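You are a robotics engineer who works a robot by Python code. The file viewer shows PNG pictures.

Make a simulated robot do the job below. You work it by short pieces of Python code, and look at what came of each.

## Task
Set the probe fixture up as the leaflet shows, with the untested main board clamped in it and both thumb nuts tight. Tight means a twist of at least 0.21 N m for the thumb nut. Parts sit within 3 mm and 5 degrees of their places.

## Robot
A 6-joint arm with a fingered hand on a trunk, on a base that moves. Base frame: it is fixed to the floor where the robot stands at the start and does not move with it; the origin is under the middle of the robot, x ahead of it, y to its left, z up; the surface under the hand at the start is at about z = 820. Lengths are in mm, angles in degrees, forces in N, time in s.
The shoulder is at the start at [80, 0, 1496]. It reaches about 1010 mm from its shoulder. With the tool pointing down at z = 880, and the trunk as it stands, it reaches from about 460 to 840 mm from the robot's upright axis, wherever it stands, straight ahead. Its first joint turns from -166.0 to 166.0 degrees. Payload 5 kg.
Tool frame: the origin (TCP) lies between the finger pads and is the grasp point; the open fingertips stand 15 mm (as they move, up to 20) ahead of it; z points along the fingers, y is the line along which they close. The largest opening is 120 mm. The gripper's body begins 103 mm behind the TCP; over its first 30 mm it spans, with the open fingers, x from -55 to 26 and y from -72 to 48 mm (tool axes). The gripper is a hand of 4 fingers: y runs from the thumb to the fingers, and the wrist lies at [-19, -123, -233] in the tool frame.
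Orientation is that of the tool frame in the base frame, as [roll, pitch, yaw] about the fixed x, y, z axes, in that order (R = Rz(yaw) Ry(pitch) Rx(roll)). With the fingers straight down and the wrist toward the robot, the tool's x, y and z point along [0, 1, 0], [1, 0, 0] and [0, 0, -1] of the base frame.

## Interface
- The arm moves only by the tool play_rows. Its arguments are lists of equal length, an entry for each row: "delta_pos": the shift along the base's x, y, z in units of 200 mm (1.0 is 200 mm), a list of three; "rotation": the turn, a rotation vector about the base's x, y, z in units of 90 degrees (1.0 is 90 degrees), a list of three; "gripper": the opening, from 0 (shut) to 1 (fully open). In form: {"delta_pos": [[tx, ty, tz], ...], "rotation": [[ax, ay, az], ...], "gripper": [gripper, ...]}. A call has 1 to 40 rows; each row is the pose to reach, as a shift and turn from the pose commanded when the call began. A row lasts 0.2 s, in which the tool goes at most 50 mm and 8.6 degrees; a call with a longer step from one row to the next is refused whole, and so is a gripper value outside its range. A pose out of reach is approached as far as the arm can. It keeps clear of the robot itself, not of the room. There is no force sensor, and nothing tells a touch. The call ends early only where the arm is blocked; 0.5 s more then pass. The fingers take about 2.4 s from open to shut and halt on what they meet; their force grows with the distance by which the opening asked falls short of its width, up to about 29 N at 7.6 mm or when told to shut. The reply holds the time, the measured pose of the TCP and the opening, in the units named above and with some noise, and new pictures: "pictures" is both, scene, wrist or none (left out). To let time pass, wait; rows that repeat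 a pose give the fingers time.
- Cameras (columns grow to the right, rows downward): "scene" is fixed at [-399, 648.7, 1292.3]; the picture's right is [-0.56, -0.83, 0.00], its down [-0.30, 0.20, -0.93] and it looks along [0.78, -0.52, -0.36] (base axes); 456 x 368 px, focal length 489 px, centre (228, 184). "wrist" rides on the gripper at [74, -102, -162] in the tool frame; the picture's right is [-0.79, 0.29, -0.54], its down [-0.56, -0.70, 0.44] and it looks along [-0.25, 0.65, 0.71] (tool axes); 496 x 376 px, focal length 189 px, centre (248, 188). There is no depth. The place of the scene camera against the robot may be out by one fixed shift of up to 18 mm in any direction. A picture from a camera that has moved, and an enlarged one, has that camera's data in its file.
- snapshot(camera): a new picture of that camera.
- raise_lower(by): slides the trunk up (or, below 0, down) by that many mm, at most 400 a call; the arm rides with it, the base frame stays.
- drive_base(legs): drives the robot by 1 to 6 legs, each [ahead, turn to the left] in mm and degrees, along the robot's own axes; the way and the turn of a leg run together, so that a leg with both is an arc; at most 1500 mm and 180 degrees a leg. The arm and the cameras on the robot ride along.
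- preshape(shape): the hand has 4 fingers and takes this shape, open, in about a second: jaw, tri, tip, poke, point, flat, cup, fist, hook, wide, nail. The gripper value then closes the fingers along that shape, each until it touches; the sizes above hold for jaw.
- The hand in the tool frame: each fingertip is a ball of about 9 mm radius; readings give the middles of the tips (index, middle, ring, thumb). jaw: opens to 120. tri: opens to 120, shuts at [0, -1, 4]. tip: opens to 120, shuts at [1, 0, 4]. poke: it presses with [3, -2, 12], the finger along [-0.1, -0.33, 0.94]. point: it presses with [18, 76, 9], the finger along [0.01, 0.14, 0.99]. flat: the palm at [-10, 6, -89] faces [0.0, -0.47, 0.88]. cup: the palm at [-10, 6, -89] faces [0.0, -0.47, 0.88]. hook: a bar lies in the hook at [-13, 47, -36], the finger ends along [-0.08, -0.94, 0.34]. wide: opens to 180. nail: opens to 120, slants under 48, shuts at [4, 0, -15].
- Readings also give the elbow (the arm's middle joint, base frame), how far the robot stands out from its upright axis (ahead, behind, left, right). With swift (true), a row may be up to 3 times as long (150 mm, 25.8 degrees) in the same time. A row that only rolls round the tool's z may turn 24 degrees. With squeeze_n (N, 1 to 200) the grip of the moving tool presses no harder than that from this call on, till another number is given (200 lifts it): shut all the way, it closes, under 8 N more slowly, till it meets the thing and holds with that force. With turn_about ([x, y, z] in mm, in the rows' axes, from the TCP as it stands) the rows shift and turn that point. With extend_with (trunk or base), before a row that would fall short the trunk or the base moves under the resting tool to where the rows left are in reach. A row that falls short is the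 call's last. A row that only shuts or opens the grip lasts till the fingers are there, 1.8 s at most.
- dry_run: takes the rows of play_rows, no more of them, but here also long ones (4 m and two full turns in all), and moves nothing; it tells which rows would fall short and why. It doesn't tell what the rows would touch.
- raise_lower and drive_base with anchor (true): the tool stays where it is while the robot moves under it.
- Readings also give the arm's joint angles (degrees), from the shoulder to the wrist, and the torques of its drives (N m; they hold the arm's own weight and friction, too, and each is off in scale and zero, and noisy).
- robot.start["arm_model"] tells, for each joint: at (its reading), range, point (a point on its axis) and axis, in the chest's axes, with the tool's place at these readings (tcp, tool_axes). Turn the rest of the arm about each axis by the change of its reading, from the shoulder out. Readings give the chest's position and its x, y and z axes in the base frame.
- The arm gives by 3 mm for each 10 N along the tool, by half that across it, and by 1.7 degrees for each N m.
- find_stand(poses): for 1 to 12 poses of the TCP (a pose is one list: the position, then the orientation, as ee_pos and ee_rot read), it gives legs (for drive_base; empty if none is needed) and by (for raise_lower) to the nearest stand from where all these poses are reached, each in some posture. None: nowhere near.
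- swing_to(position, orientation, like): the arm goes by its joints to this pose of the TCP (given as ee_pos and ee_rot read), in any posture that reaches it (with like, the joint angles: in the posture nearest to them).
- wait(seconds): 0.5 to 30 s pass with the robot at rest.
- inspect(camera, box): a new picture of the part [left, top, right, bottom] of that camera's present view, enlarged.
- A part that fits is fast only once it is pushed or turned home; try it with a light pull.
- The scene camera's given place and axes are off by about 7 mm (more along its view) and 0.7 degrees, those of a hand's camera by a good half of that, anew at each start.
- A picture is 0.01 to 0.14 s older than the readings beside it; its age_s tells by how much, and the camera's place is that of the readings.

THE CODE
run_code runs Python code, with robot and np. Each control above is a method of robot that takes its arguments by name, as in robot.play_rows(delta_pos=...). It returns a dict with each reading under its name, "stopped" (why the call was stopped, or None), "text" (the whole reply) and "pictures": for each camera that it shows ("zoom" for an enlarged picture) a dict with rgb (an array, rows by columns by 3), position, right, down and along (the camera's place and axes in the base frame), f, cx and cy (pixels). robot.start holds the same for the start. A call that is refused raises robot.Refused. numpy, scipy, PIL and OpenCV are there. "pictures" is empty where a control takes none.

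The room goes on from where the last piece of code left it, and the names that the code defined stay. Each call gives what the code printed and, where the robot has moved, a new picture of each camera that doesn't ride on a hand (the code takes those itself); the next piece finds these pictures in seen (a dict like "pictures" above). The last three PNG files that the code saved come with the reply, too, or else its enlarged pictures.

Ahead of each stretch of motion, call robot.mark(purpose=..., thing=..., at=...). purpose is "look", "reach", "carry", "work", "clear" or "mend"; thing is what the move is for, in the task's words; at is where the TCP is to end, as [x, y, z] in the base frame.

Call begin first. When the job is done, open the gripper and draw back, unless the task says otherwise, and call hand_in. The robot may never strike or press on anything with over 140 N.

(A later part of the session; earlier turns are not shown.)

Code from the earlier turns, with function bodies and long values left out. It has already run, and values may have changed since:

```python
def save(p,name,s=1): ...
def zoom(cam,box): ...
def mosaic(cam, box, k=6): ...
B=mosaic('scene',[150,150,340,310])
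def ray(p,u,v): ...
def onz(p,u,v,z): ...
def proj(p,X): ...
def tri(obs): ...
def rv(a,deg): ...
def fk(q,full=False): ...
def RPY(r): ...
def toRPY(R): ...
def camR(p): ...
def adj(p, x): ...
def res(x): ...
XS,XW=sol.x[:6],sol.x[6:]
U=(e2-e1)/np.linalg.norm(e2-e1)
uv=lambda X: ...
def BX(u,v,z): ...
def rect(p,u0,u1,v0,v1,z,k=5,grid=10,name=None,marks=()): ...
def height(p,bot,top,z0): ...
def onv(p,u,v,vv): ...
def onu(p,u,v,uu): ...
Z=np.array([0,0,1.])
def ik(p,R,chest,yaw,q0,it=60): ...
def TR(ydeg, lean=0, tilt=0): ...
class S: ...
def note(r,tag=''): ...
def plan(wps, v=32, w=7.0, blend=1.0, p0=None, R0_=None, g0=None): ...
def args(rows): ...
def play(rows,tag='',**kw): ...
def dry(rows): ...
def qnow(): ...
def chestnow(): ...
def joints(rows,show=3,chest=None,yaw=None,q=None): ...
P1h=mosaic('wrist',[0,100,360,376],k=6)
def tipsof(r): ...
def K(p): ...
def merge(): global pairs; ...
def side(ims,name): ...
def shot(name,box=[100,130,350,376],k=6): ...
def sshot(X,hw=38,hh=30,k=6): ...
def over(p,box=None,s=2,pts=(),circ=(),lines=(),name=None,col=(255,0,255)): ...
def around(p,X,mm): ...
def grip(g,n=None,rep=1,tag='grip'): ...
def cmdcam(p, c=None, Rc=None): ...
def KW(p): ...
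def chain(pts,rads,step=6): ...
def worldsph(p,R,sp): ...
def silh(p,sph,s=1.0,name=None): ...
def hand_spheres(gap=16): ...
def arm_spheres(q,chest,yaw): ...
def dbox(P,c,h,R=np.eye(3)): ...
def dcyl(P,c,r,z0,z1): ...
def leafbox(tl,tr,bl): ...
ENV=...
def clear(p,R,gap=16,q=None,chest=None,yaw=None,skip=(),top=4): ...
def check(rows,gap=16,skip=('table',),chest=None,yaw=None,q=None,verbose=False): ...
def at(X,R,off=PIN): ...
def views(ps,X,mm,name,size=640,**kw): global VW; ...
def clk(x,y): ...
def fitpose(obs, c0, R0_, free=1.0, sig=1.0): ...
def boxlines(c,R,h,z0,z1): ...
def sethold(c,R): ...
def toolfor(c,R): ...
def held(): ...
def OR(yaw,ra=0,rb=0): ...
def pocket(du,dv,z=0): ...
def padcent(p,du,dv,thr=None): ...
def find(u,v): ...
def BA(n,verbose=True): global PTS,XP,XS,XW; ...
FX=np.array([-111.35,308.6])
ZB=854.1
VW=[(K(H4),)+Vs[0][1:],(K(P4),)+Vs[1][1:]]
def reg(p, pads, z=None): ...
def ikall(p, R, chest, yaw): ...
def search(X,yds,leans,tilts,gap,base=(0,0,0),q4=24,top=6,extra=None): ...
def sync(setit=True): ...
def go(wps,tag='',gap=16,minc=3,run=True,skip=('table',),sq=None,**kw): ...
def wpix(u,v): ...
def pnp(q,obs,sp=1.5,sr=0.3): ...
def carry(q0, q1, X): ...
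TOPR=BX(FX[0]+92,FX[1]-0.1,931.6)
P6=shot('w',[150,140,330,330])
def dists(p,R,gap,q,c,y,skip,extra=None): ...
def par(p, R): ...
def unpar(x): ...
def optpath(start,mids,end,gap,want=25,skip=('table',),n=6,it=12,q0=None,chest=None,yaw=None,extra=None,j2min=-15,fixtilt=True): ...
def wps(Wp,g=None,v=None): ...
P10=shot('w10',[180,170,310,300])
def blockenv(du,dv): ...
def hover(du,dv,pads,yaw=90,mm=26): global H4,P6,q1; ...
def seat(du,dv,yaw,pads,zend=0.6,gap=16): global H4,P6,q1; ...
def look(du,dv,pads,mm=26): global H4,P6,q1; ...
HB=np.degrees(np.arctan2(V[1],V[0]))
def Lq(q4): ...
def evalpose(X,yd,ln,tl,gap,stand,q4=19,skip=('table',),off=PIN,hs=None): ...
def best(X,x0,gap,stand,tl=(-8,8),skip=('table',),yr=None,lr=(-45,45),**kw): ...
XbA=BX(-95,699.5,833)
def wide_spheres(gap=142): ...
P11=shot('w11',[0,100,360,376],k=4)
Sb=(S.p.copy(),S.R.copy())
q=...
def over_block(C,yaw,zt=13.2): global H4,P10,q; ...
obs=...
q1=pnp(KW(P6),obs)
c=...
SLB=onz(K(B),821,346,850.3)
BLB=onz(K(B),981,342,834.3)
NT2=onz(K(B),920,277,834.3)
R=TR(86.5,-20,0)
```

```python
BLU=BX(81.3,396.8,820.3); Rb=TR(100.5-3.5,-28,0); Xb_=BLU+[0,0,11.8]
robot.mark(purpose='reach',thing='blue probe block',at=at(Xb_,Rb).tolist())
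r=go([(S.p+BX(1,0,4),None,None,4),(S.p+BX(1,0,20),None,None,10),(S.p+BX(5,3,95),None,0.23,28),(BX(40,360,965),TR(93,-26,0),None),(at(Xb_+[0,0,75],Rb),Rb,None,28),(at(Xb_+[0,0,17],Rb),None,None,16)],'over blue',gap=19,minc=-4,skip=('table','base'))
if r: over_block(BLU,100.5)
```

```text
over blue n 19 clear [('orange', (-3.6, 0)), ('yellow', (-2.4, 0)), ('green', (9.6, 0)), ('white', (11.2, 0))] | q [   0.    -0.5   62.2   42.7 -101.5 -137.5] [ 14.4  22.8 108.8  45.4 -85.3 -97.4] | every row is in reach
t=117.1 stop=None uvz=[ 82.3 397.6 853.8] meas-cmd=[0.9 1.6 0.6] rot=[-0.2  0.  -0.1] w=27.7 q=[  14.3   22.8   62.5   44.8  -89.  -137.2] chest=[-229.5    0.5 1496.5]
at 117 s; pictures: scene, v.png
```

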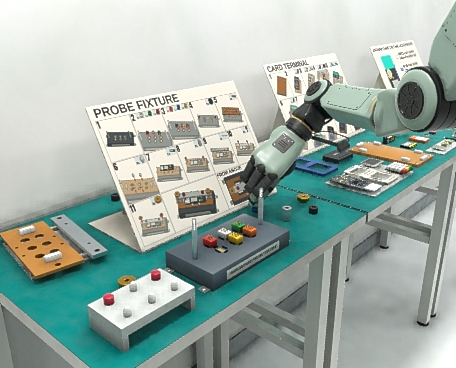

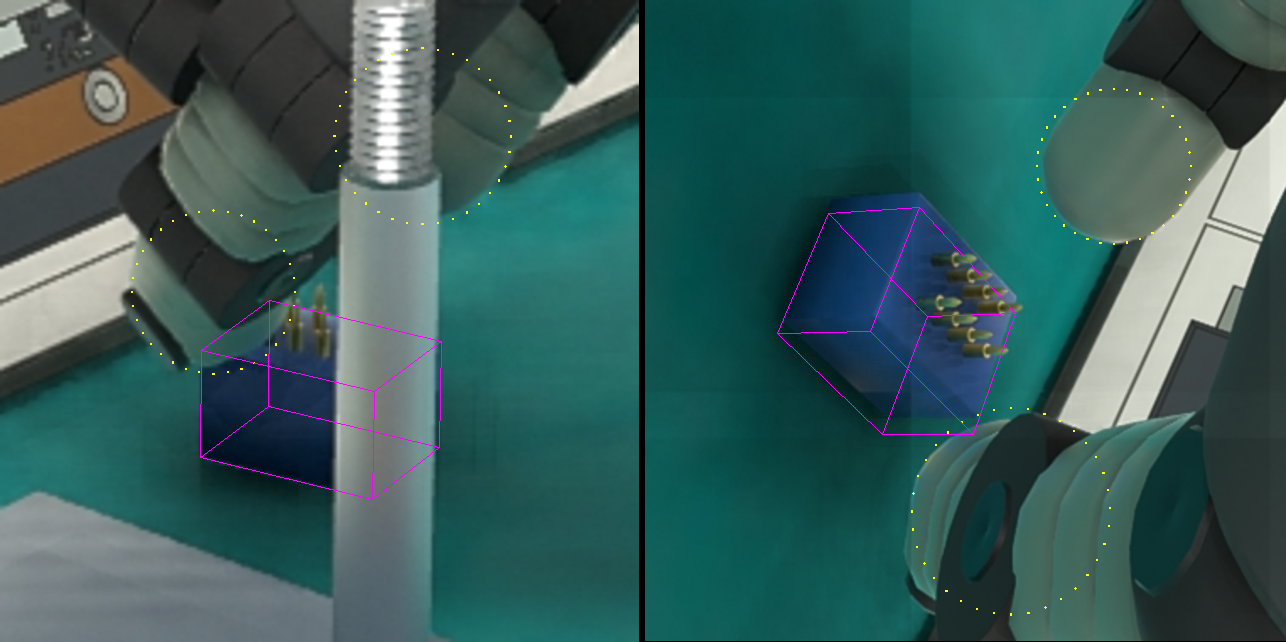

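```python
BLU=BX(79.4,396.5,820.3); Xb_=BLU+[0,0,11.7]
r=go([(at(Xb_+[0,0,9],Rb),None,None,6),(at(Xb_,Rb),None,None,6)],'down blue',gap=27,minc=1); over_block(BLU,100.5)
```

```text
down blue n 6 clear [('leaf', (25.0, 5)), ('foot', (26.2, 5)), ('brace', (27.8, 5)), ('base', (31.4, 5))] | q [  14.2   22.7   58.5   45.1  -88.9 -139.6] [  14.4   23.3   62.2   45.2  -86.6 -137.5] | every row is in reach
t=118.6 stop=None uvz=[ 79.7 396.  836. ] meas-cmd=[ 0.2  0.3 -0.1] rot=[-0.2  0.  -0.1] w=27.9 q=[  14.1   23.1   59.    44.9  -86.7 -139.3] chest=[-229.8    0.7 1496.5]
at 119 s; pictures: scene, v.png
```

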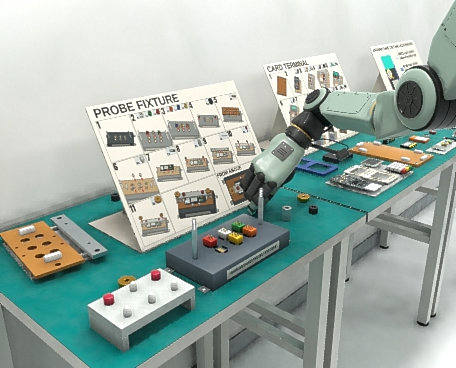

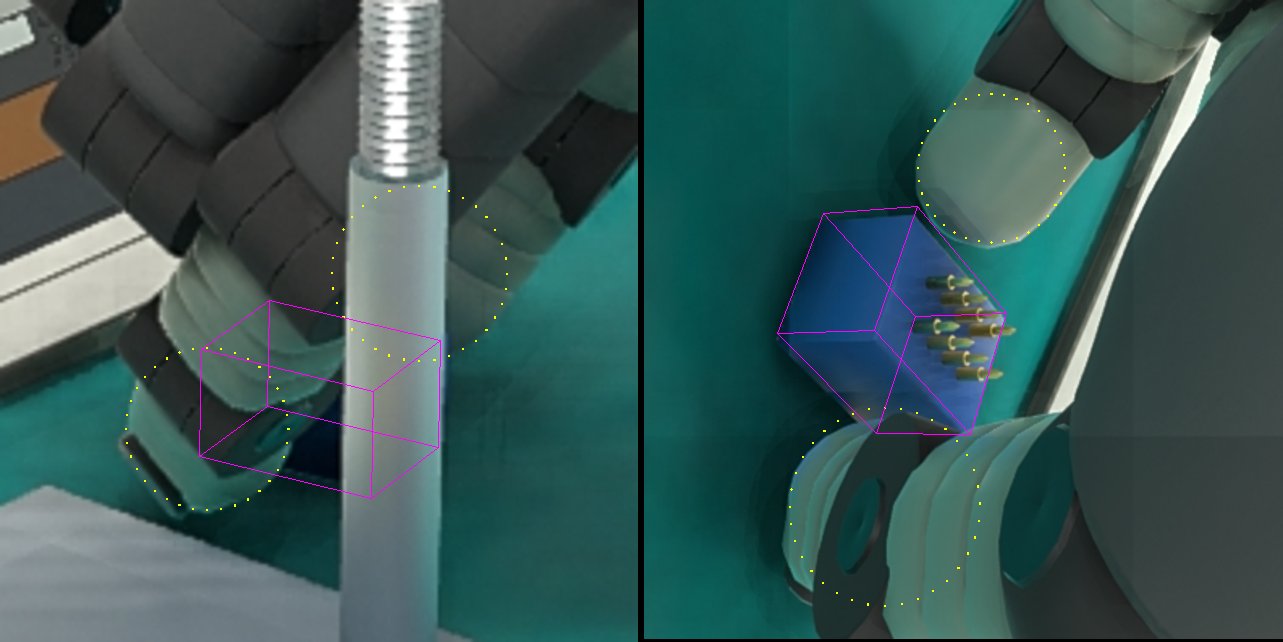

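```python
r=grip(0,6); sethold(BLU+U*0.8,OR(100.5))
robot.mark(purpose='carry',thing='blue probe block',at=pocket(-40,-14,16).tolist())
pt,Rp=toolfor(pocket(-40,-14,11)+BX(-1,0,0),OR(90))
if r['gripper_width']>7:
    r=go([(S.p+[0,0,12],None,None,6),(S.p+BX(-3,-8,90),None,None,24),(BX(20,350,972),TR(92,-28,0),None),(pt+BX(12,0,88),Rp,None),(pt+[0,0,30],Rp,None,22),(pt,Rp,None,12)],'carry blue',gap=16,minc=4)
    if r: print(r['fingertips']); c,R=hover(-40,-14,[]) if False else (None,None)
    H4=sshot(pocket(-40,-14,10)); P6=shot('w',[130,130,310,376]); q1=KW(P6); c,R=held()
    views([K(H4),q1],c+[0,0,0],30,'v.png',lines=boxlines(c,R,(11,8),0,13.2)+boxlines(pocket(-40,-14),OR(90),(7,4),0,0)); save(P6,'P6.png')
```

```text
t=120.1 stop=None uvz=[ 79.6 395.6 836.3] meas-cmd=[ 0.1 -0.1  0.2] rot=[-0.1  0.1 -0. ] w=13.0 q=[  14.2   23.1   59.    45.   -86.7 -139.2] chest=[-230.     0.7 1496.5]
[[1.8, 15.1, 4.3], [-11.1, -3.3, -60.9], [-32.9, -8.0, -70.9], [0.7, -14.2, 2.7]]
carry blue n 22 clear [('yellow', (7.0, 21)), ('postL', (9.1, 21)), ('red', (10.8, 21)), ('base', (12.5, 21))] | q [ -13.9   -5.7   58.4   36.5 -100.1 -139.6] [ 14.3  23.3 115.5  46.  -72.  -93.7] | every row is in reach
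t=124.9 stop=None uvz=[-154.   293.7  882.3] meas-cmd=[-0.8 -0.2  1.4] rot=[-0.3  0.2  0.1] w=14.8 q=[-14.1  -5.6 103.8  37.2 -72.4 -99.5] chest=[-229.7    0.7 1496.5]
[[2.0, 16.0, 4.9], [-11.2, -4.0, -63.8], [-32.9, -7.1, -72.3], [-0.7, -15.9, 2.3]]
at 125 s; pictures: scene, v.png, P6.png
```

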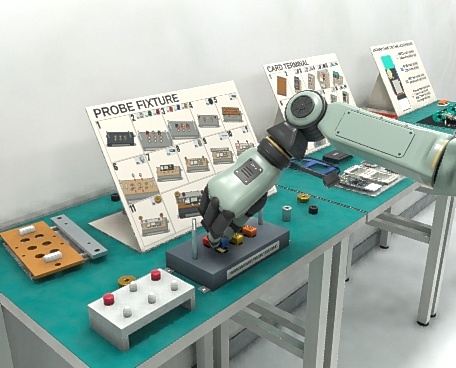

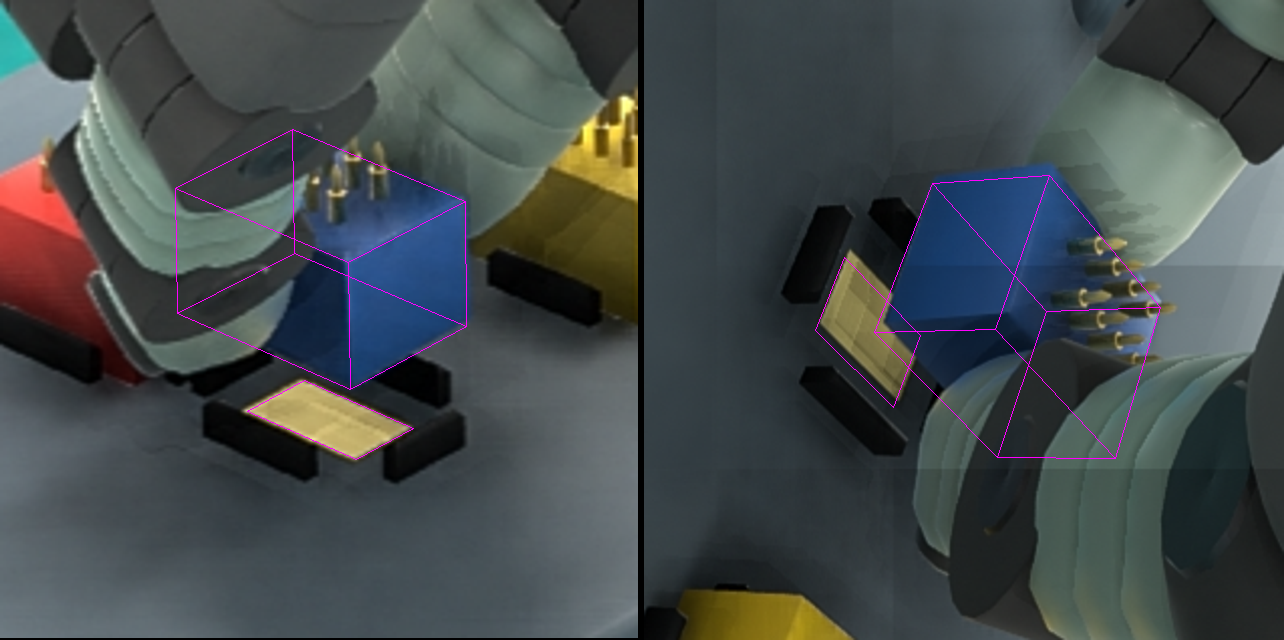

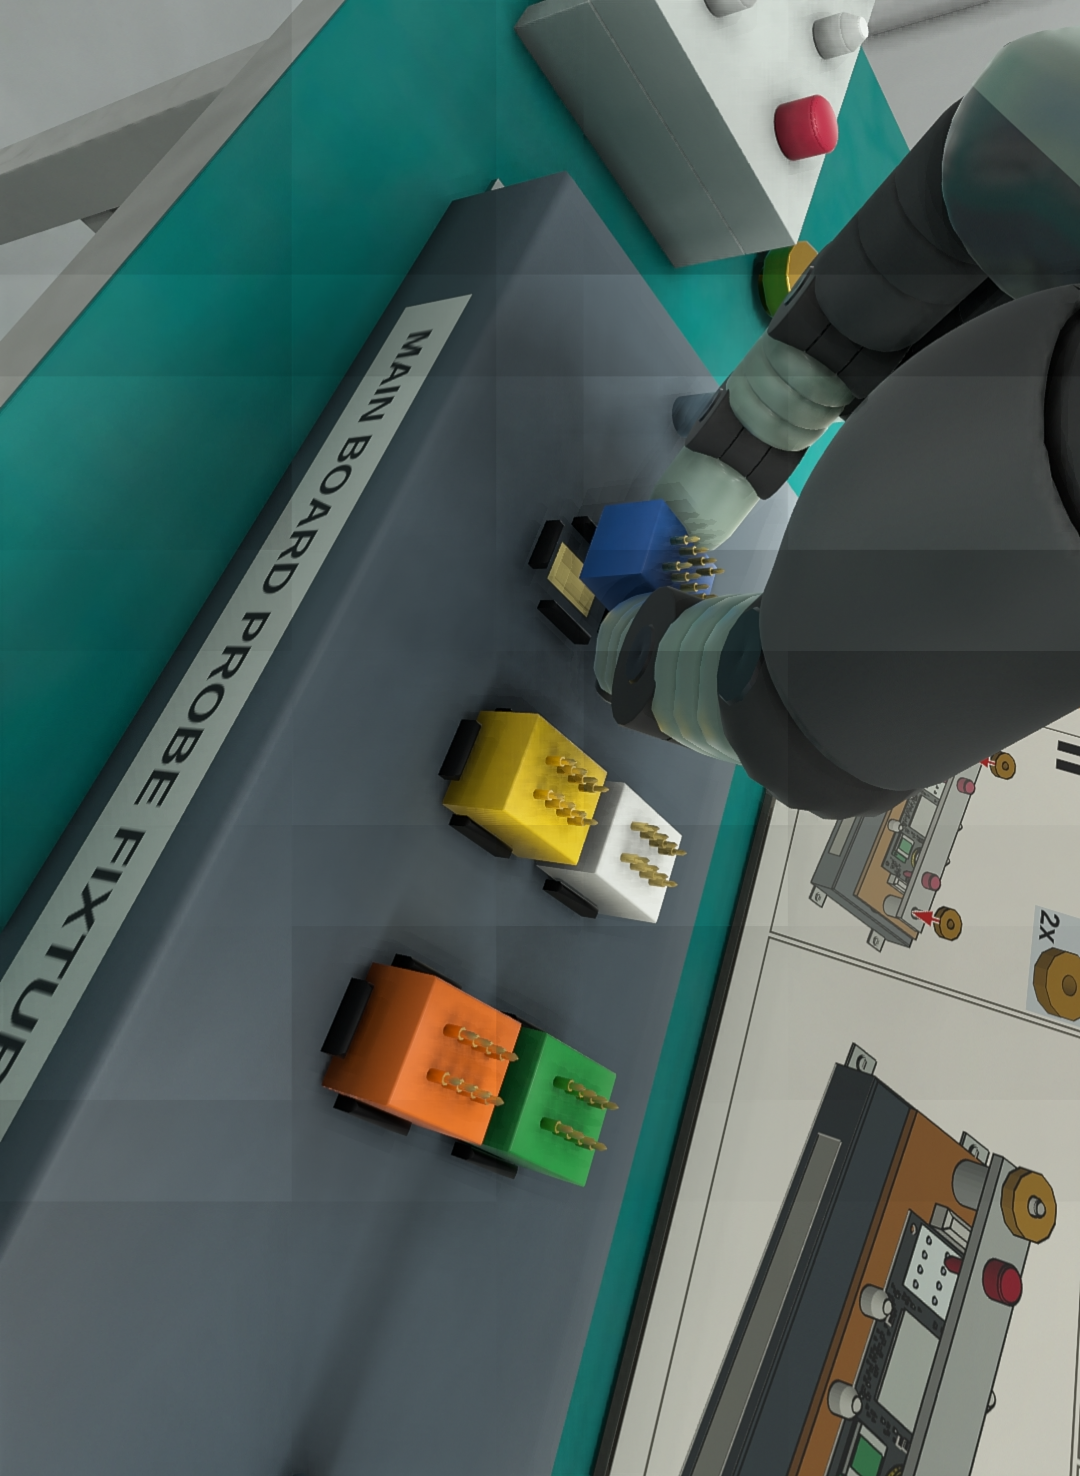

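```python
obs=[(pocket(-44,-21),clk(849,250)[1:],0.7),(pocket(-36,-21),clk(819,325)[1:],0.7),(pocket(-36,-7),clk(897,402)[1:],0.7)]
q1=pnp(KW(P6),obs); VW[1]=(q1,)+VW[1][1:]
c,R=fitpose([((-11,8,13.2),(346,261)),((-11,-8,13.2),(465,199)),((-11,-8,0),(467,324)),((-11,8,0),(350,387)),((-11,8,13.2),(1053,163)),((-11,8,0),(937,171)),((-11,-8,13.2),(1002,313)),((-11,-8,0),(883,318))],c,OR(90),free=0.2)
print(uv(c-pocket(-40,-14))); sethold(c,R)
seat(-40,-14,90,[],zend=0.4)
```

```text
pnp res [-0.4, 0.9, -0.0, -0.6, 0.4, -0.1] x [-0.05, -0.03, -0.06, -0.33, 0.33, 0.16]
fit c [-152.55, 294.15, 865.62] rot(u,v,z) [-0.  -0.8 -0.9] shift2 [-0.  -0.1 -0.2] res 1.7
[-1.2 -0.5 11.5]
corr [ 1.4  0.4 -6.7] [0.  0.8 0.9]
seat n 7 clear [('base', (1.6, 6)), ('yellow', (2.3, 6)), ('postL', (7.7, 5)), ('red', (8.3, 3))] | q [ -13.9   -5.7  101.2   37.6  -72.  -102.6] [-12.9  -5.5 103.5  39.4 -71.4 -99.9] | every row is in reach
t=126.8 stop=None uvz=[-152.   294.7  870.4] meas-cmd=[-0.2  0.4  0.6] rot=[-0.3  0.1 -0.1] w=11.6 q=[ -13.2   -5.4  101.5   38.9  -71.5 -101.9] chest=[-230.1    0.6 1496.5]
[[2.0, 16.0, 4.9], [-11.2, -4.0, -63.8], [-32.7, -7.2, -72.7], [-0.3, -14.4, 3.5]]
at 127 s; pictures: scene, v.png
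```

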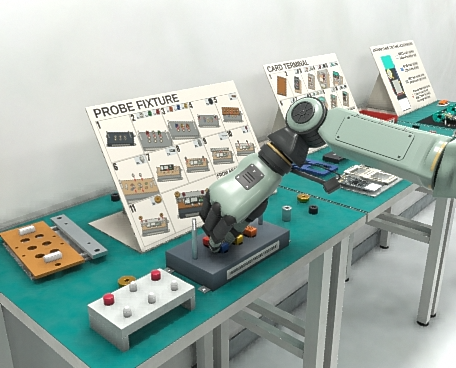

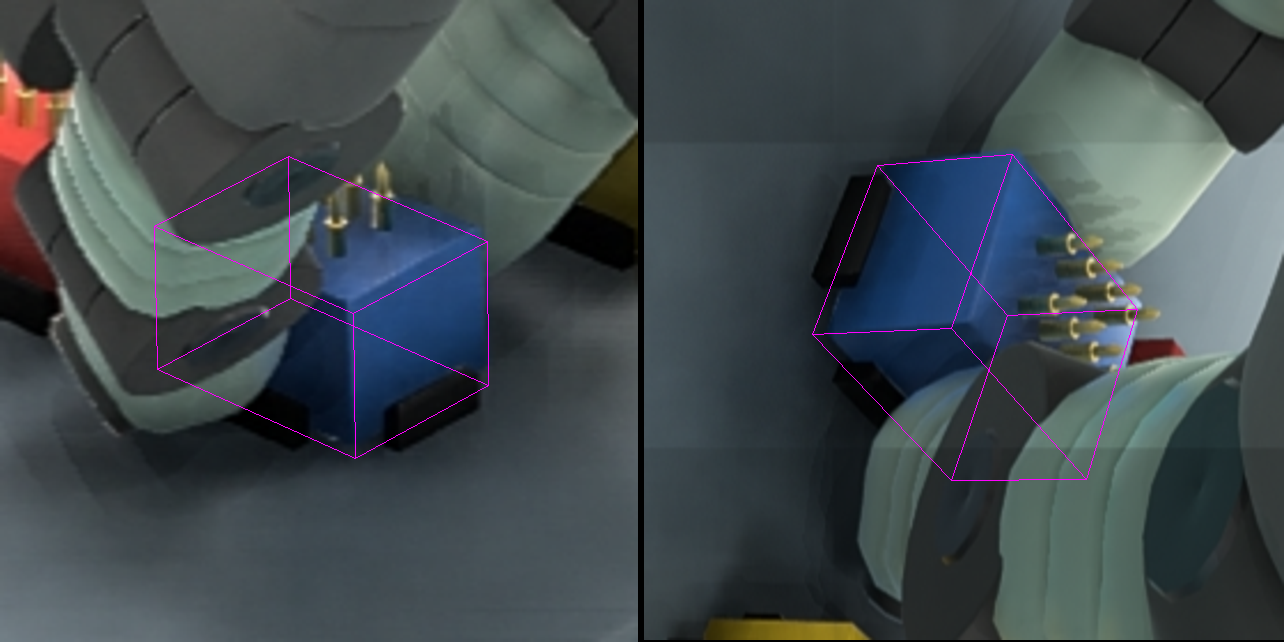

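```python
robot.mark(purpose='clear',thing='blue probe block',at=(S.p+[0,0,85]).tolist())
r=grip(0.16); look(-40,-14,[],34)
ENV['blue']=blockenv(-40,-14)
def dia(p,X,a,b):
    return np.linalg.norm(np.array(a)-b)*((X-p['position'])@p['along'])/p['f']
print('plain',dia(K(B),pocket(-92,0,50),(251,500),(284,500)),'thread',dia(K(B),pocket(-92,0,70),(251,440),(278,440)))
for yd in (55,70,85):
    R=TR(yd,15,0); print(yd,clear(at(pocket(92,0,12),R),R,28,skip=('table','base'),top=3),clear(at(BLB-[0,0,2.3],R),R,32,top=3))
```

```text
t=128.1 stop=None uvz=[-150.8  294.9  870.6] meas-cmd=[1.  0.6 0.8] rot=[-0.3  0.1 -0.1] w=21.7 q=[ -13.1   -5.4  101.5   38.9  -71.6 -102. ] chest=[-229.8    0.7 1496.5]
[[0.7, 19.9, 4.9], [-11.2, -4.0, -63.8], [-32.7, -7.2, -72.7], [0.3, -18.6, 2.9]]
plain 9.525336724280969 thread 7.72621153259343
55 [('postR', 6.4), ('green', 12.2), ('orange', 20.2)] [('table', 1.7), ('blackB', 2.0), ('nut2', 23.6)]
70 [('postR', 6.4), ('green', 8.6), ('orange', 13.9)] [('table', 1.7), ('blackB', 2.0), ('sleeveB', 18.5)]
85 [('postR', 6.4), ('green', 6.8), ('orange', 8.5)] [('table', 1.7), ('blackB', 2.0), ('sleeveB', 17.3)]
at 128 s; pictures: scene, v.png
```

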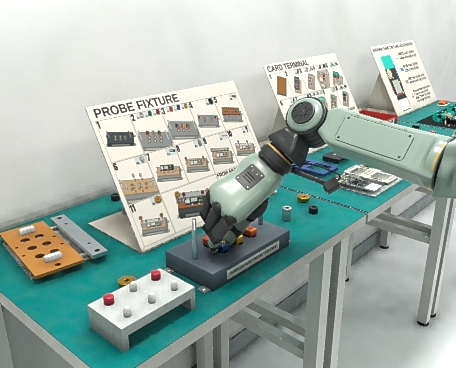

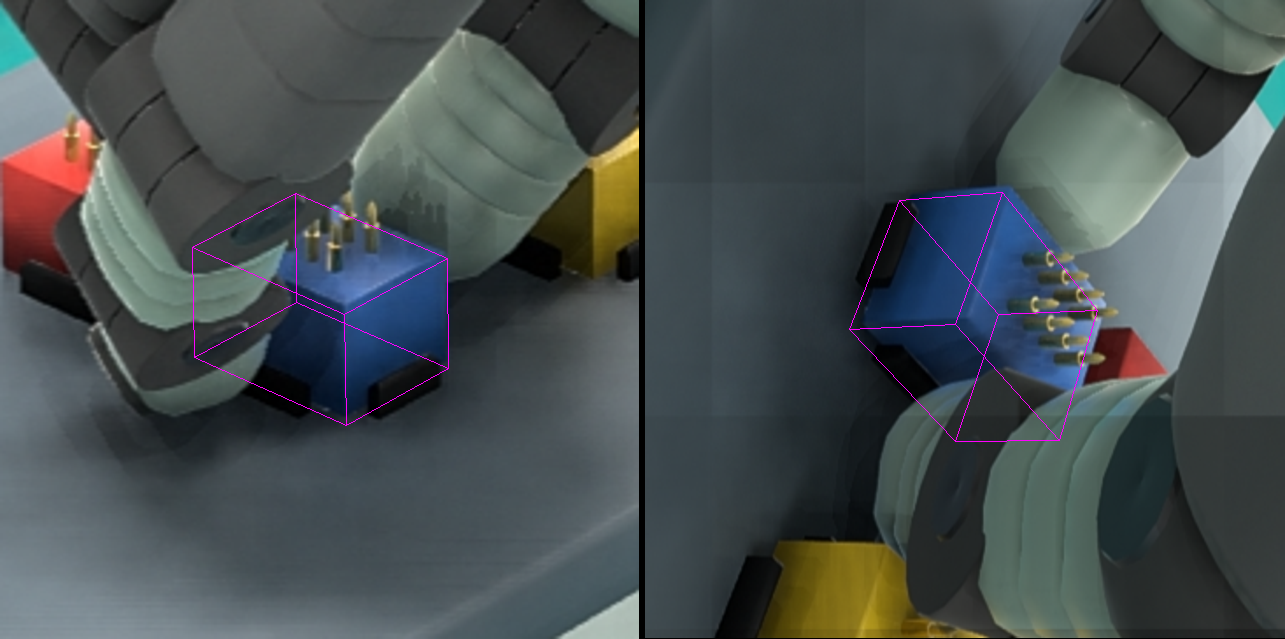

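```python
def circle(c,R,rad,z,n=40): return [c+R@np.array([rad*np.cos(t),rad*np.sin(t),z]) for t in np.linspace(0,2*np.pi,n+1)]
def ringlines(c,R,ro,ri,h): return [circle(c,R,ro,0),circle(c,R,ro,h),circle(c,R,ri,h)]
def over_ring(C,ro,ri,h,mm=36,box=[180,170,310,300]):
    global P10,H4,q
    P10=shot('w10',box); q=KW(P10); T=np.array(S.last['fingertips'])@S.R.T+S.p; H4=sshot(C+[0,0,10])
    views([K(H4),q],C+[0,0,h+3],mm,'v.png',circ=[(T[0],9),(T[3],10)],lines=ringlines(C,np.eye(3),ro,ri,h))
CB=BLB-[0,0,14]; Rk_=TR(62,14,0); Xk=CB+BX(-1.5,0,11.7)
robot.mark(purpose='reach',thing='black spacer',at=at(Xk,Rk_).tolist())
r=go([(S.p+BX(0,-2,20),None,None,10),(S.p+BX(5,-8,95),None,0.27,28),(BX(60,295,970),TR(70,0,0),None),(at(Xk+[0,0,70],Rk_),Rk_,None,28),(at(Xk+[0,0,17],Rk_),None,None,16)],'over blackB',gap=19,minc=-4,skip=('table','base'))
if r:
    over_ring(CB,11,5.5,14)
    Hf=sshot(pocket(0,0,10),36,26); Iv=over(K(Hf),around(K(Hf),pocket(0,0,8),58)[0],2.6,lines=sum([boxlines(pocket(du,dv),OR(90),(11,8),13.2,13.2) for du in(-40,0,40) for dv in(-14,14)],[]),name='f.png')
```

```text
over blackB n 22 clear [('blue', (-0.9, 0)), ('yellow', (1.4, 0)), ('postL', (7.8, 0)), ('red', (8.9, 0))] | q [ -13.    -5.7   51.3   34.9 -111.6 -102.5] [ 22.9  30.  115.7  40.6 -71.5 -82.9] | every row is in reach
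t=132.8 stop=None uvz=[159.6 299.2 853.1] meas-cmd=[-0.7 -0.   0.5] rot=[-0.2  0.4  0.1] w=32.0 q=[ 22.8  30.2  51.1  34.7 -99.7 -93.9] chest=[-229.7    0.6 1496.5]
at 133 s; pictures: scene, v.png, f.png
```

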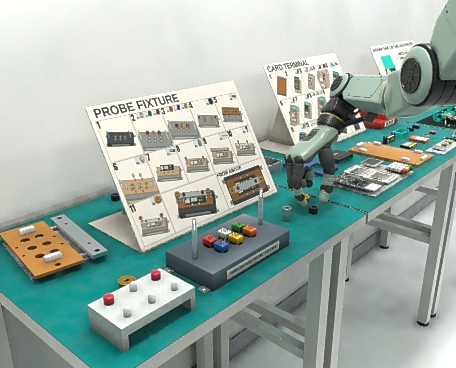

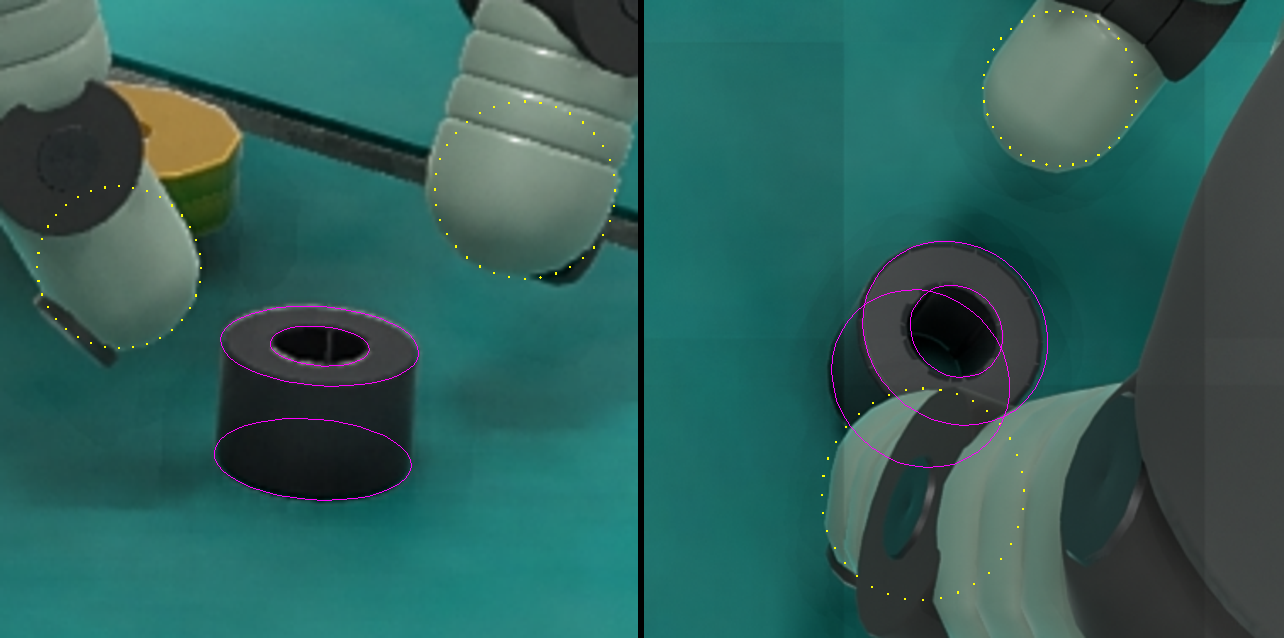

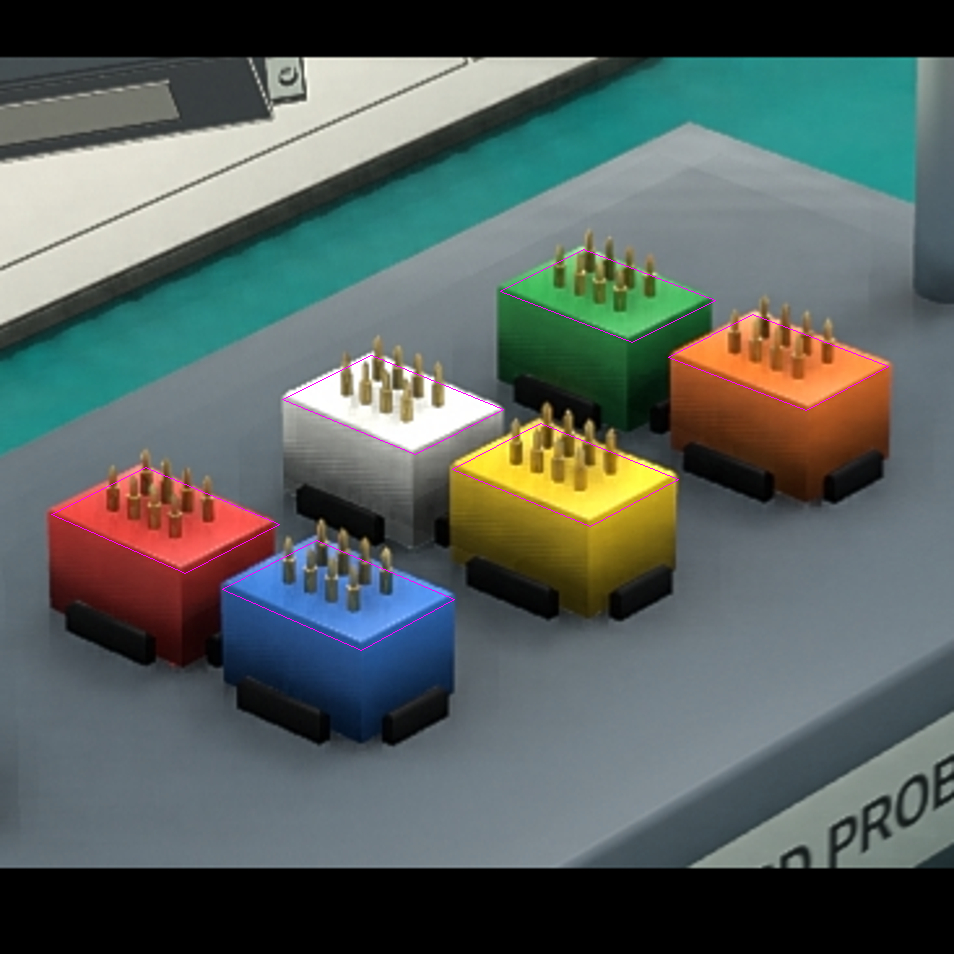

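```python
CB=CB+BX(-0.2,-0.3,0); Xk=CB+[0,0,11.6]
r=go([(at(Xk+[0,0,9],Rk_),None,None,6),(at(Xk,Rk_),None,None,6)],'down blackB',gap=32,minc=0); over_ring(CB,11,5.5,14)
```

```text
down blackB n 6 clear [('blackB', (2.3, 3)), ('sleeveB', (20.3, 5)), ('nut2', (24.6, 5)), ('leaf', (82.1, 5))] | q [ 22.9  30.   46.1  34.5 -99.4 -96.4] [ 23.   31.3  51.2  34.9 -96.3 -94.1] | every row is in reach
t=134.1 stop=None uvz=[162.3 299.7 835.5] meas-cmd=[0.7 0.8 0. ] rot=[-0.1  0.3  0.2] w=32.2 q=[ 22.9  31.5  46.   34.4 -96.5 -96.2] chest=[-229.8    0.6 1496.5]
at 134 s; pictures: scene, v.png
```

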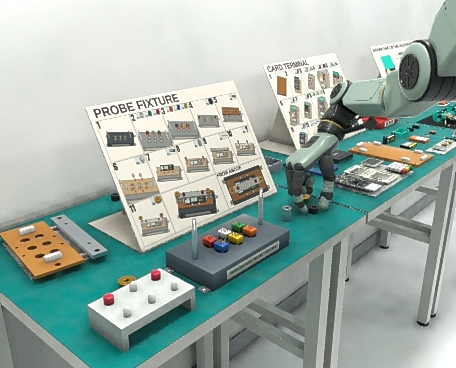

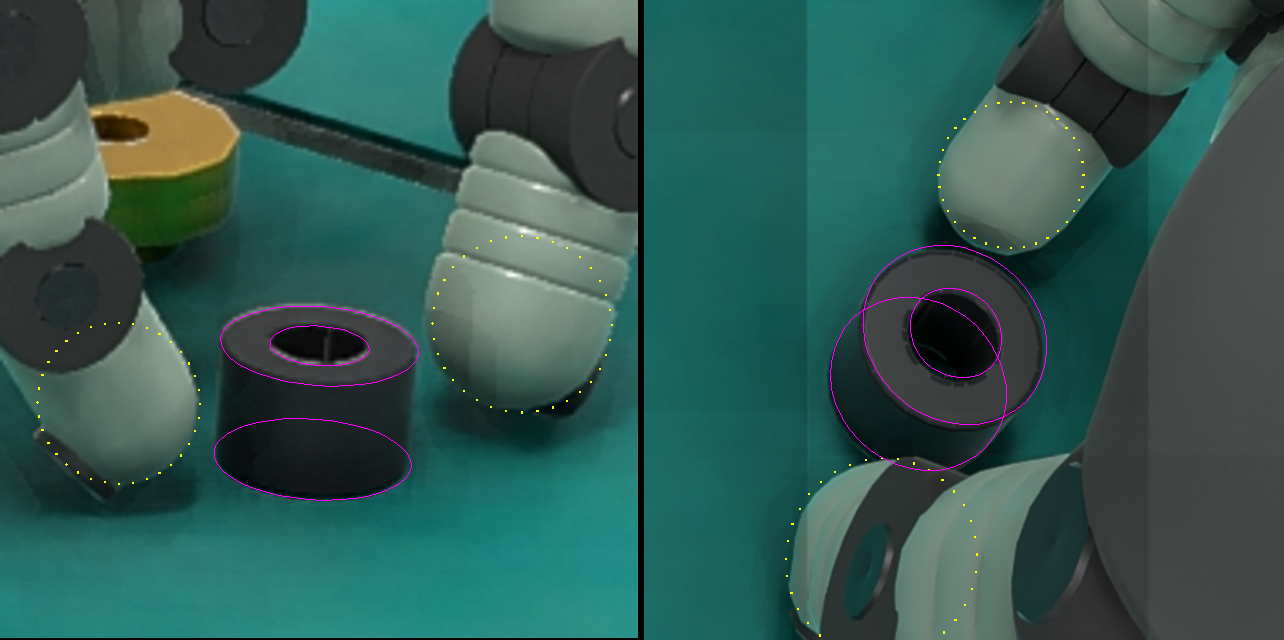

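```python
r=grip(0,6); sethold(CB,np.eye(3))
robot.mark(purpose='carry',thing='black spacer',at=pocket(92,0,16).tolist())
pt,Rp=toolfor(TOPR+BX(-1,0,7),np.eye(3))
def hover_ring(top,ro,ri,h,mm=24,box=[170,170,310,320]):
    global H4,P6,q1
    H4=sshot(top); P6=shot('w',box); q1=KW(P6); c,R=held()
    views([K(H4),q1],top+[0,0,8],mm,'v.png',lines=ringlines(c,R,ro,ri,h)+[circle(top,np.eye(3),3,0),circle(top,np.eye(3),4.8,-20.3)]); return c,R
if r['gripper_width']>10:
    r=go([(S.p+[0,0,12],None,None,6),(S.p+BX(-10,0,90),None,None,24),(BX(80,303,975),None,None),(pt+BX(10,0,18),Rp,None),(pt,Rp,None,10)],'carry blackB',gap=22,minc=4,skip=('table','blackB'))
    if r: print(r['fingertips']); c,R=hover_ring(TOPR,11,5.5,14); save(P6,'P6.png')
```

```text
t=134.8 stop=None uvz=[162.1 299.9 835.6] meas-cmd=[0.5 1.  0.1] rot=[-0.   0.3  0.1] w=18.9 q=[ 22.9  31.4  46.1  34.4 -96.5 -96.2] chest=[-229.8    0.6 1496.5]
[[1.6, 17.8, 4.9], [-11.6, -3.7, -54.9], [-32.6, -8.3, -66.7], [0.2, -21.5, 3.2]]
carry blackB n 16 clear [('postR', (12.9, 15)), ('sleeveB', (23.5, 0)), ('nut2', (24.9, 0)), ('green', (72.5, 15))] | q [   5.1   16.8   46.1   34.5 -114.6  -96.4] [ 23.   31.3  90.4  41.7 -96.4 -63.4] | every row is in reach
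t=138.4 stop=None uvz=[-19.9 311.  953.3] meas-cmd=[-0.6  0.6 -0.5] rot=[-0.1  0.3  0.3] w=15.5 q=[   5.    16.9   89.4   41.  -108.4  -63.7] chest=[-229.7    0.8 1496.5]
[[2.3, 16.2, 5.4], [-10.9, -4.3, -64.6], [-32.7, -6.9, -72.9], [0.2, -20.5, 3.8]]
at 138 s; pictures: scene, v.png, P6.png
```

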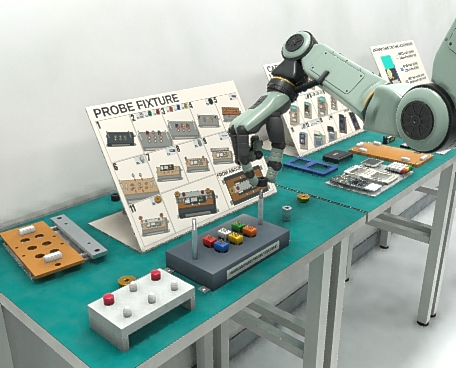

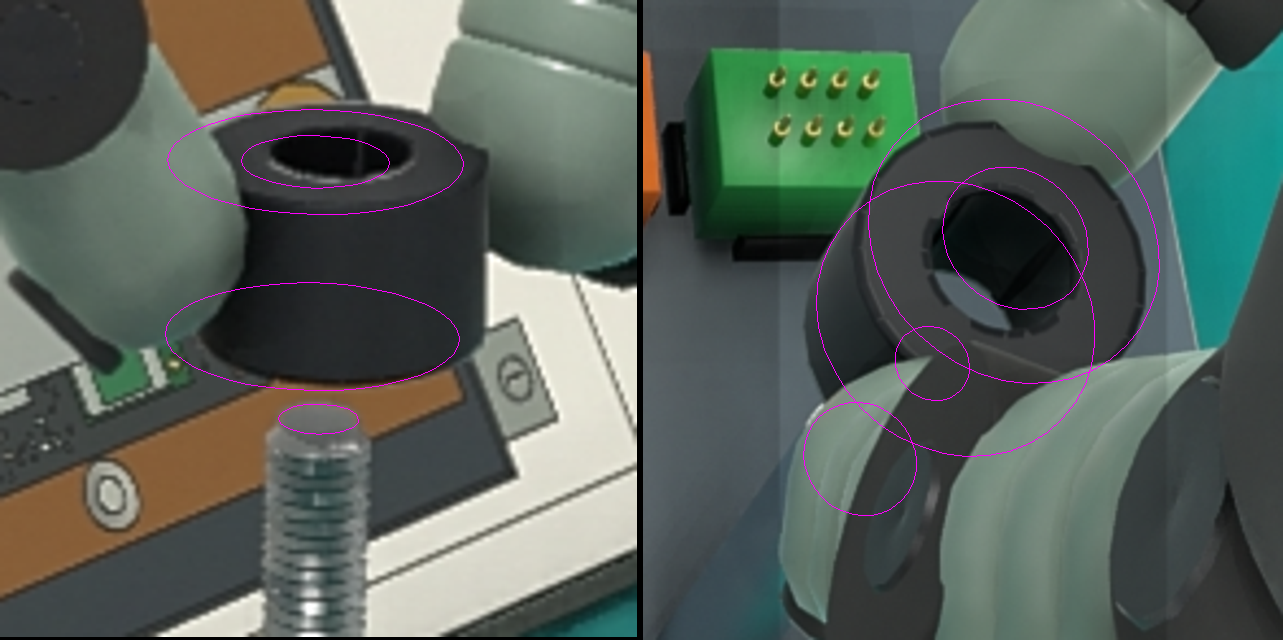

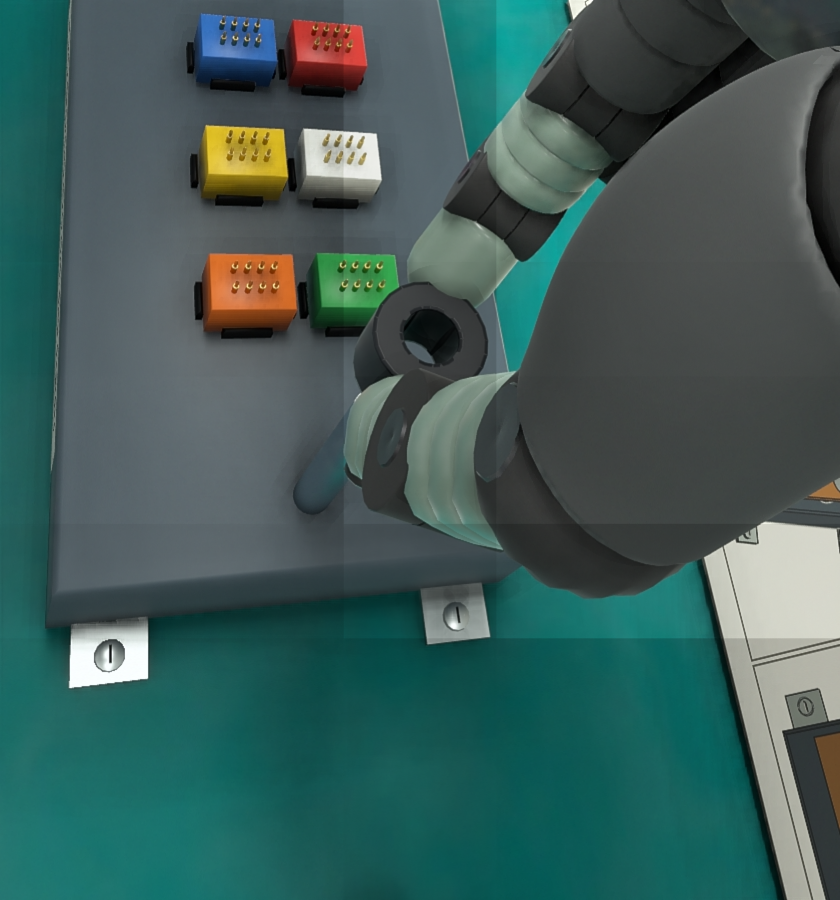

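```python
SCR={'LR':BX(-229.7,353.9,823.1),'LF':BX(-229.9,263.6,823.1),'RF':BX(7.0,263.2,823.1),'RR':BX(7.2,353.5,823.1)}
print('LF check',uv(onz(K(B),320,834,823.1)))
obs=[(SCR['RF'],(110,655),1.),(SCR['RR'],(456,616),1.),(pocket(92,0),(311,497),2),(pocket(32.3,-25,13.6),(204,254),1.5),(pocket(32.3,-3,13.6),(293,254),1.5),(pocket(-48,-24.6,13.6),(201,14),1.5),(pocket(-48.4,25.3,13.6),(364,24),1.5)]
q1=pnp(KW(P6),obs); VW[1]=(q1,)+VW[1][1:]
X,e=tri([clk(340,153),clk(1003,262)]); print(uv(X-TOPR),e)
```

```text
LF check [-229.6  264.1  823.1]
pnp res [-0.8, 0.3, 0.4, 0.2, 0.6, -1.5, 4.0, -0.5, 0.1, 0.1, -0.2, -0.6, -1.8, 1.4] x [-0.18, -0.09, -0.07, 0.72, -0.64, -1.34]
[ 1.2 -0.8 21.2] [0.2, 0.2]
at 138 s; pictures: none, as the robot has not moved
```

```python
sethold(X-[0,0,14],np.eye(3))
p1,R1_=toolfor(TOPR+[0,0,3],np.eye(3))
r=go([(p1,None,None,4),(p1-[0,0,20],None,None,5)],'thread blackB',gap=22,minc=0,skip=('table','blackB')); print(r['fingertips'])
c,R=hover_ring(TOPR,11,5.5,14)
c,R=held(); views([K(H4),q1],c+[0,0,10],24,'v.png',lines=ringlines(c,R,11,5.5,14)+[circle(TOPR,np.eye(3),3,0)])
```

```text
thread blackB n 9 clear [('postR', (2.1, 5)), ('green', (50.3, 8)), ('orange', (52.4, 8)), ('base', (61.7, 8))] | q [   5.    16.3   85.9   40.3 -108.1  -66.5] [   5.1   16.7   89.3   41.  -105.   -64. ] | every row is in reach
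t=140.3 stop=None uvz=[-19.9 311.6 929.1] meas-cmd=[ 0.7  0.4 -0.5] rot=[-0.1  0.3  0.2] w=15.5 q=[   4.8   16.6   85.6   40.2 -105.2  -66.3] chest=[-229.6    0.7 1496.5]
[[2.3, 16.2, 5.4], [-10.9, -4.3, -64.6], [-32.7, -6.9, -72.9], [0.2, -20.5, 3.8]]
at 140 s; pictures: scene, v.png
```

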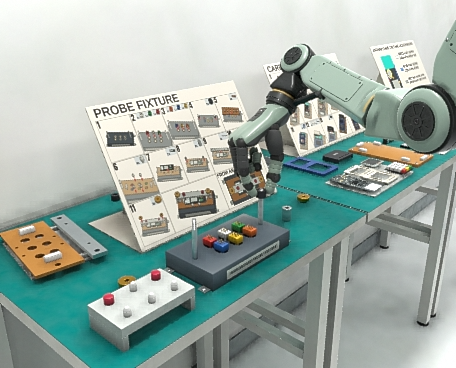

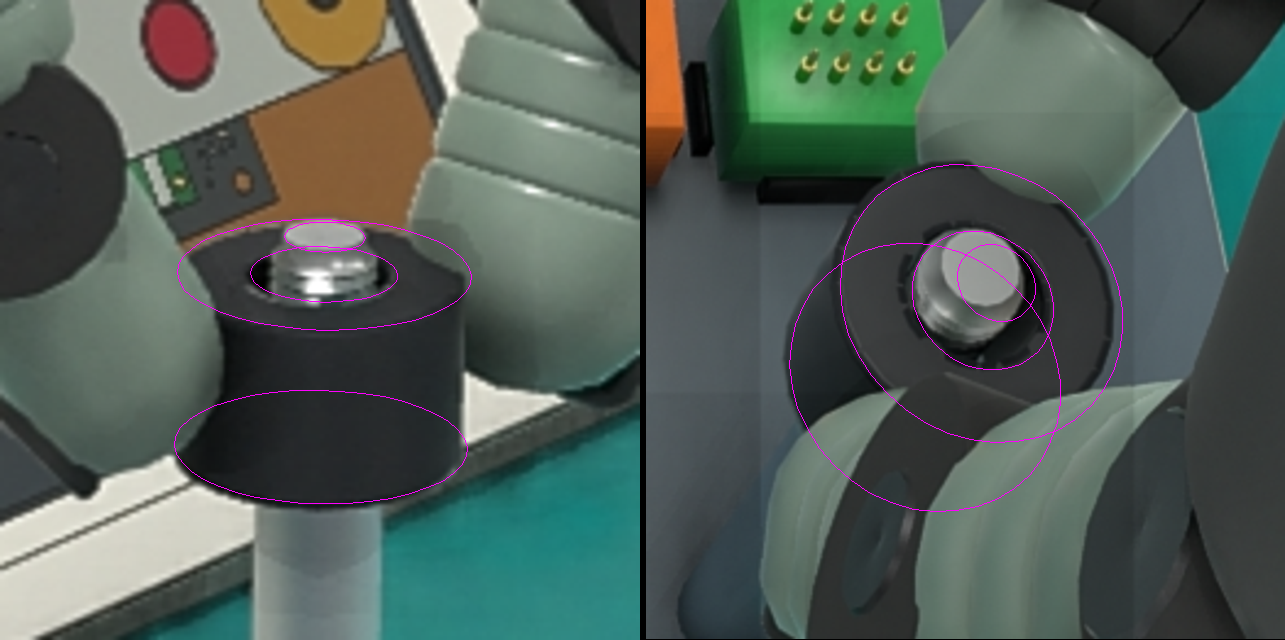

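```python
c,R=held(); dz=c[2]-(ZB+1.0)
r=go([(S.p+BX(-0.6,-0.2,-8),None,None,4),(S.p+BX(-0.6,-0.2,-dz+6),None,None,10),(S.p+BX(-0.6,-0.2,-dz),None,None,4)],'slide blackB',gap=22,minc=0,skip=('table','blackB')); print(r['fingertips'])
c,R=hover_ring(pocket(92,0,0),11,5.5,14,mm=30)
```

```text
slide blackB n 12 clear [('postR', (1.7, 3)), ('base', (2.3, 11)), ('green', (9.8, 11)), ('orange', (16.3, 11))] | q [   4.9   16.    76.2   39.  -105.   -72.8] [  5.   16.3  85.9  40.3 -97.3 -66.5] | every row is in reach
t=142.8 stop=None uvz=[-21.  311.9 869.4] meas-cmd=[ 0.2  0.9 -0.7] rot=[-0.1  0.3  0.2] w=16.3 q=[  4.8  16.3  76.   38.9 -97.6 -72.7] chest=[-229.7    0.6 1496.5]
[[2.3, 16.2, 5.4], [-11.2, -4.1, -63.3], [-32.9, -7.1, -72.1], [0.2, -20.5, 3.8]]
at 143 s; pictures: scene, v.png
```

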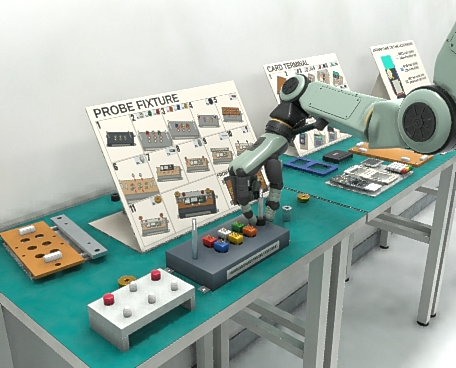

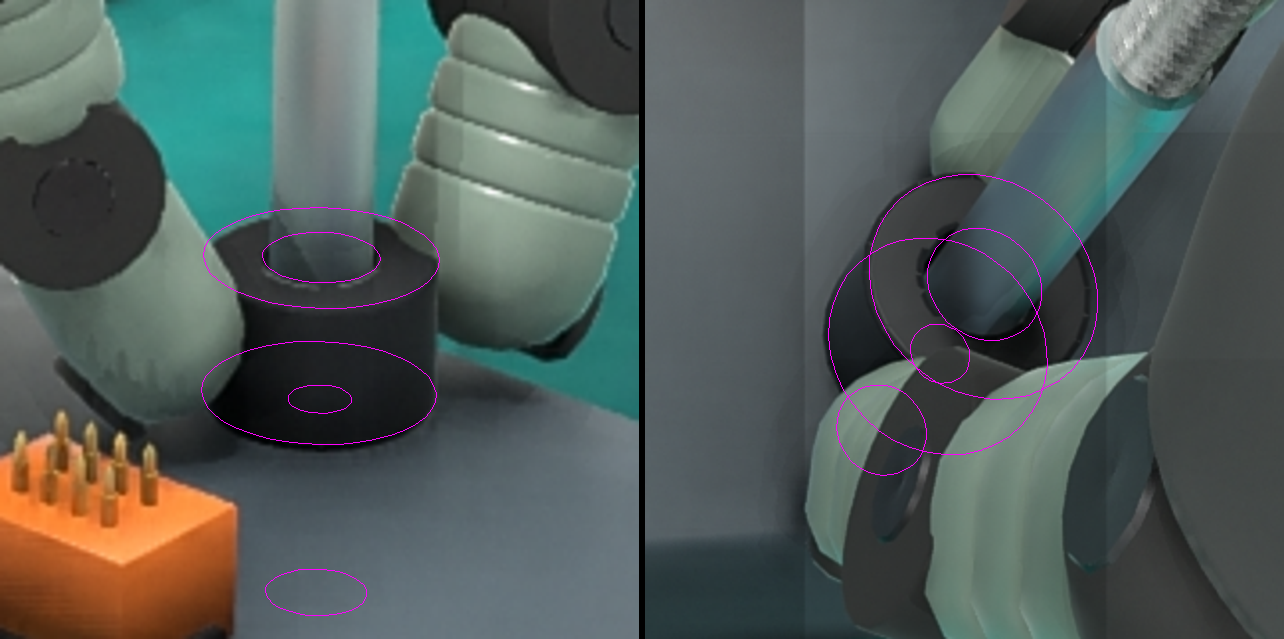

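```python
robot.mark(purpose='clear',thing='black spacer',at=(S.p+[0,0,100]).tolist())
r=grip(0.28)
ENV['blackB']=lambda P:dcyl(P,(FX[0]+92,FX[1]),11,854,868.2)
qq=adj(cmdcam(P11,*Sb),XW); print('stool caster',uv(onz(qq,108,432,30)),'hub',uv(onz(qq,130,215,120)))
def arc(base,hd,L,turn):
    th=np.radians(turn); ch=L if abs(th)<1e-6 else 2*L/th*np.sin(th/2)
    return base+rv(Z,hd+turn/2)@np.array([ch,0,0]),hd+turn
c,y=chestnow(); b0=np.array([c[0],c[1],0])
for Ld,tn in [(240,14),(255,20),(265,28),(280,28),(280,40)]:
    b,h=arc(b0,y,Ld,tn); s_=uv(b); print(Ld,tn,'legs',round(np.hypot(175-s_[0],270-s_[1])),round(np.hypot(-400-s_[0],270-s_[1])))
    best(XbA,[100,-8,7],32,(round(s_[0]),round(s_[1]),round(h-HB)),skip=('table','blackA'),tl=(-8,7),q4=21)
```

```text
t=144.4 stop=None uvz=[-20.6 311.9 869.7] meas-cmd=[ 0.5  0.9 -0.4] rot=[-0.1  0.2  0.2] w=35.5 q=[  4.8  16.3  76.1  38.9 -97.6 -72.7] chest=[-229.7    0.6 1496.5]
[[0.9, 25.6, 4.5], [-10.8, -4.3, -55.9], [-33.5, -8.2, -66.0], [0.1, -27.9, 2.9]]
stool caster [-510.4  -31.7   30. ] hub [-725.5  -42.2  120. ]
240 14 legs 325 452
(-27, 15, 0) [94.2 -4.8  7. ] 8.0 [   2.3   45.2   21.1   32.8  -68.9 -110.7] 1516 [(8.0, 'leaf'), (8.8, 'wall'), (22.0, 'sleeveA')]
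255 20 legs 321 434
(-38, 30, 6) [96.1 -6.2  7. ] 10.8 [  10.3   43.    21.2   33.3  -67.9 -116. ] 1538 [(10.8, 'leaf'), (11.0, 'wall'), (22.2, 'sleeveA')]
265 28 legs 326 414
(-56, 40, 14) [94.8 -6.1  7. ] 11.6 [  21.2   42.2   21.2   33.2  -68.1 -117.6] 1546 [(11.6, 'leaf'), (11.7, 'wall'), (21.9, 'sleeveA')]
280 28 legs 316 406
(-56, 55, 14) [101.8  -8.9   5.6] 10.5 [  22.1   39.9   23.    34.6  -70.3 -126.6] 1558 [(10.5, 'leaf'), (10.7, 'wall'), (22.6, 'sleeveA')]
280 40 legs 340 384
(-85, 50, 26) [95.8 -6.4  7. ] 11.2 [  37.5   42.6   21.2   32.4  -70.8 -121.9] 1542 [(11.2, 'leaf'), (11.3, 'wall'), (22.1, 'sleeveA')]
at 144 s; pictures: scene
```

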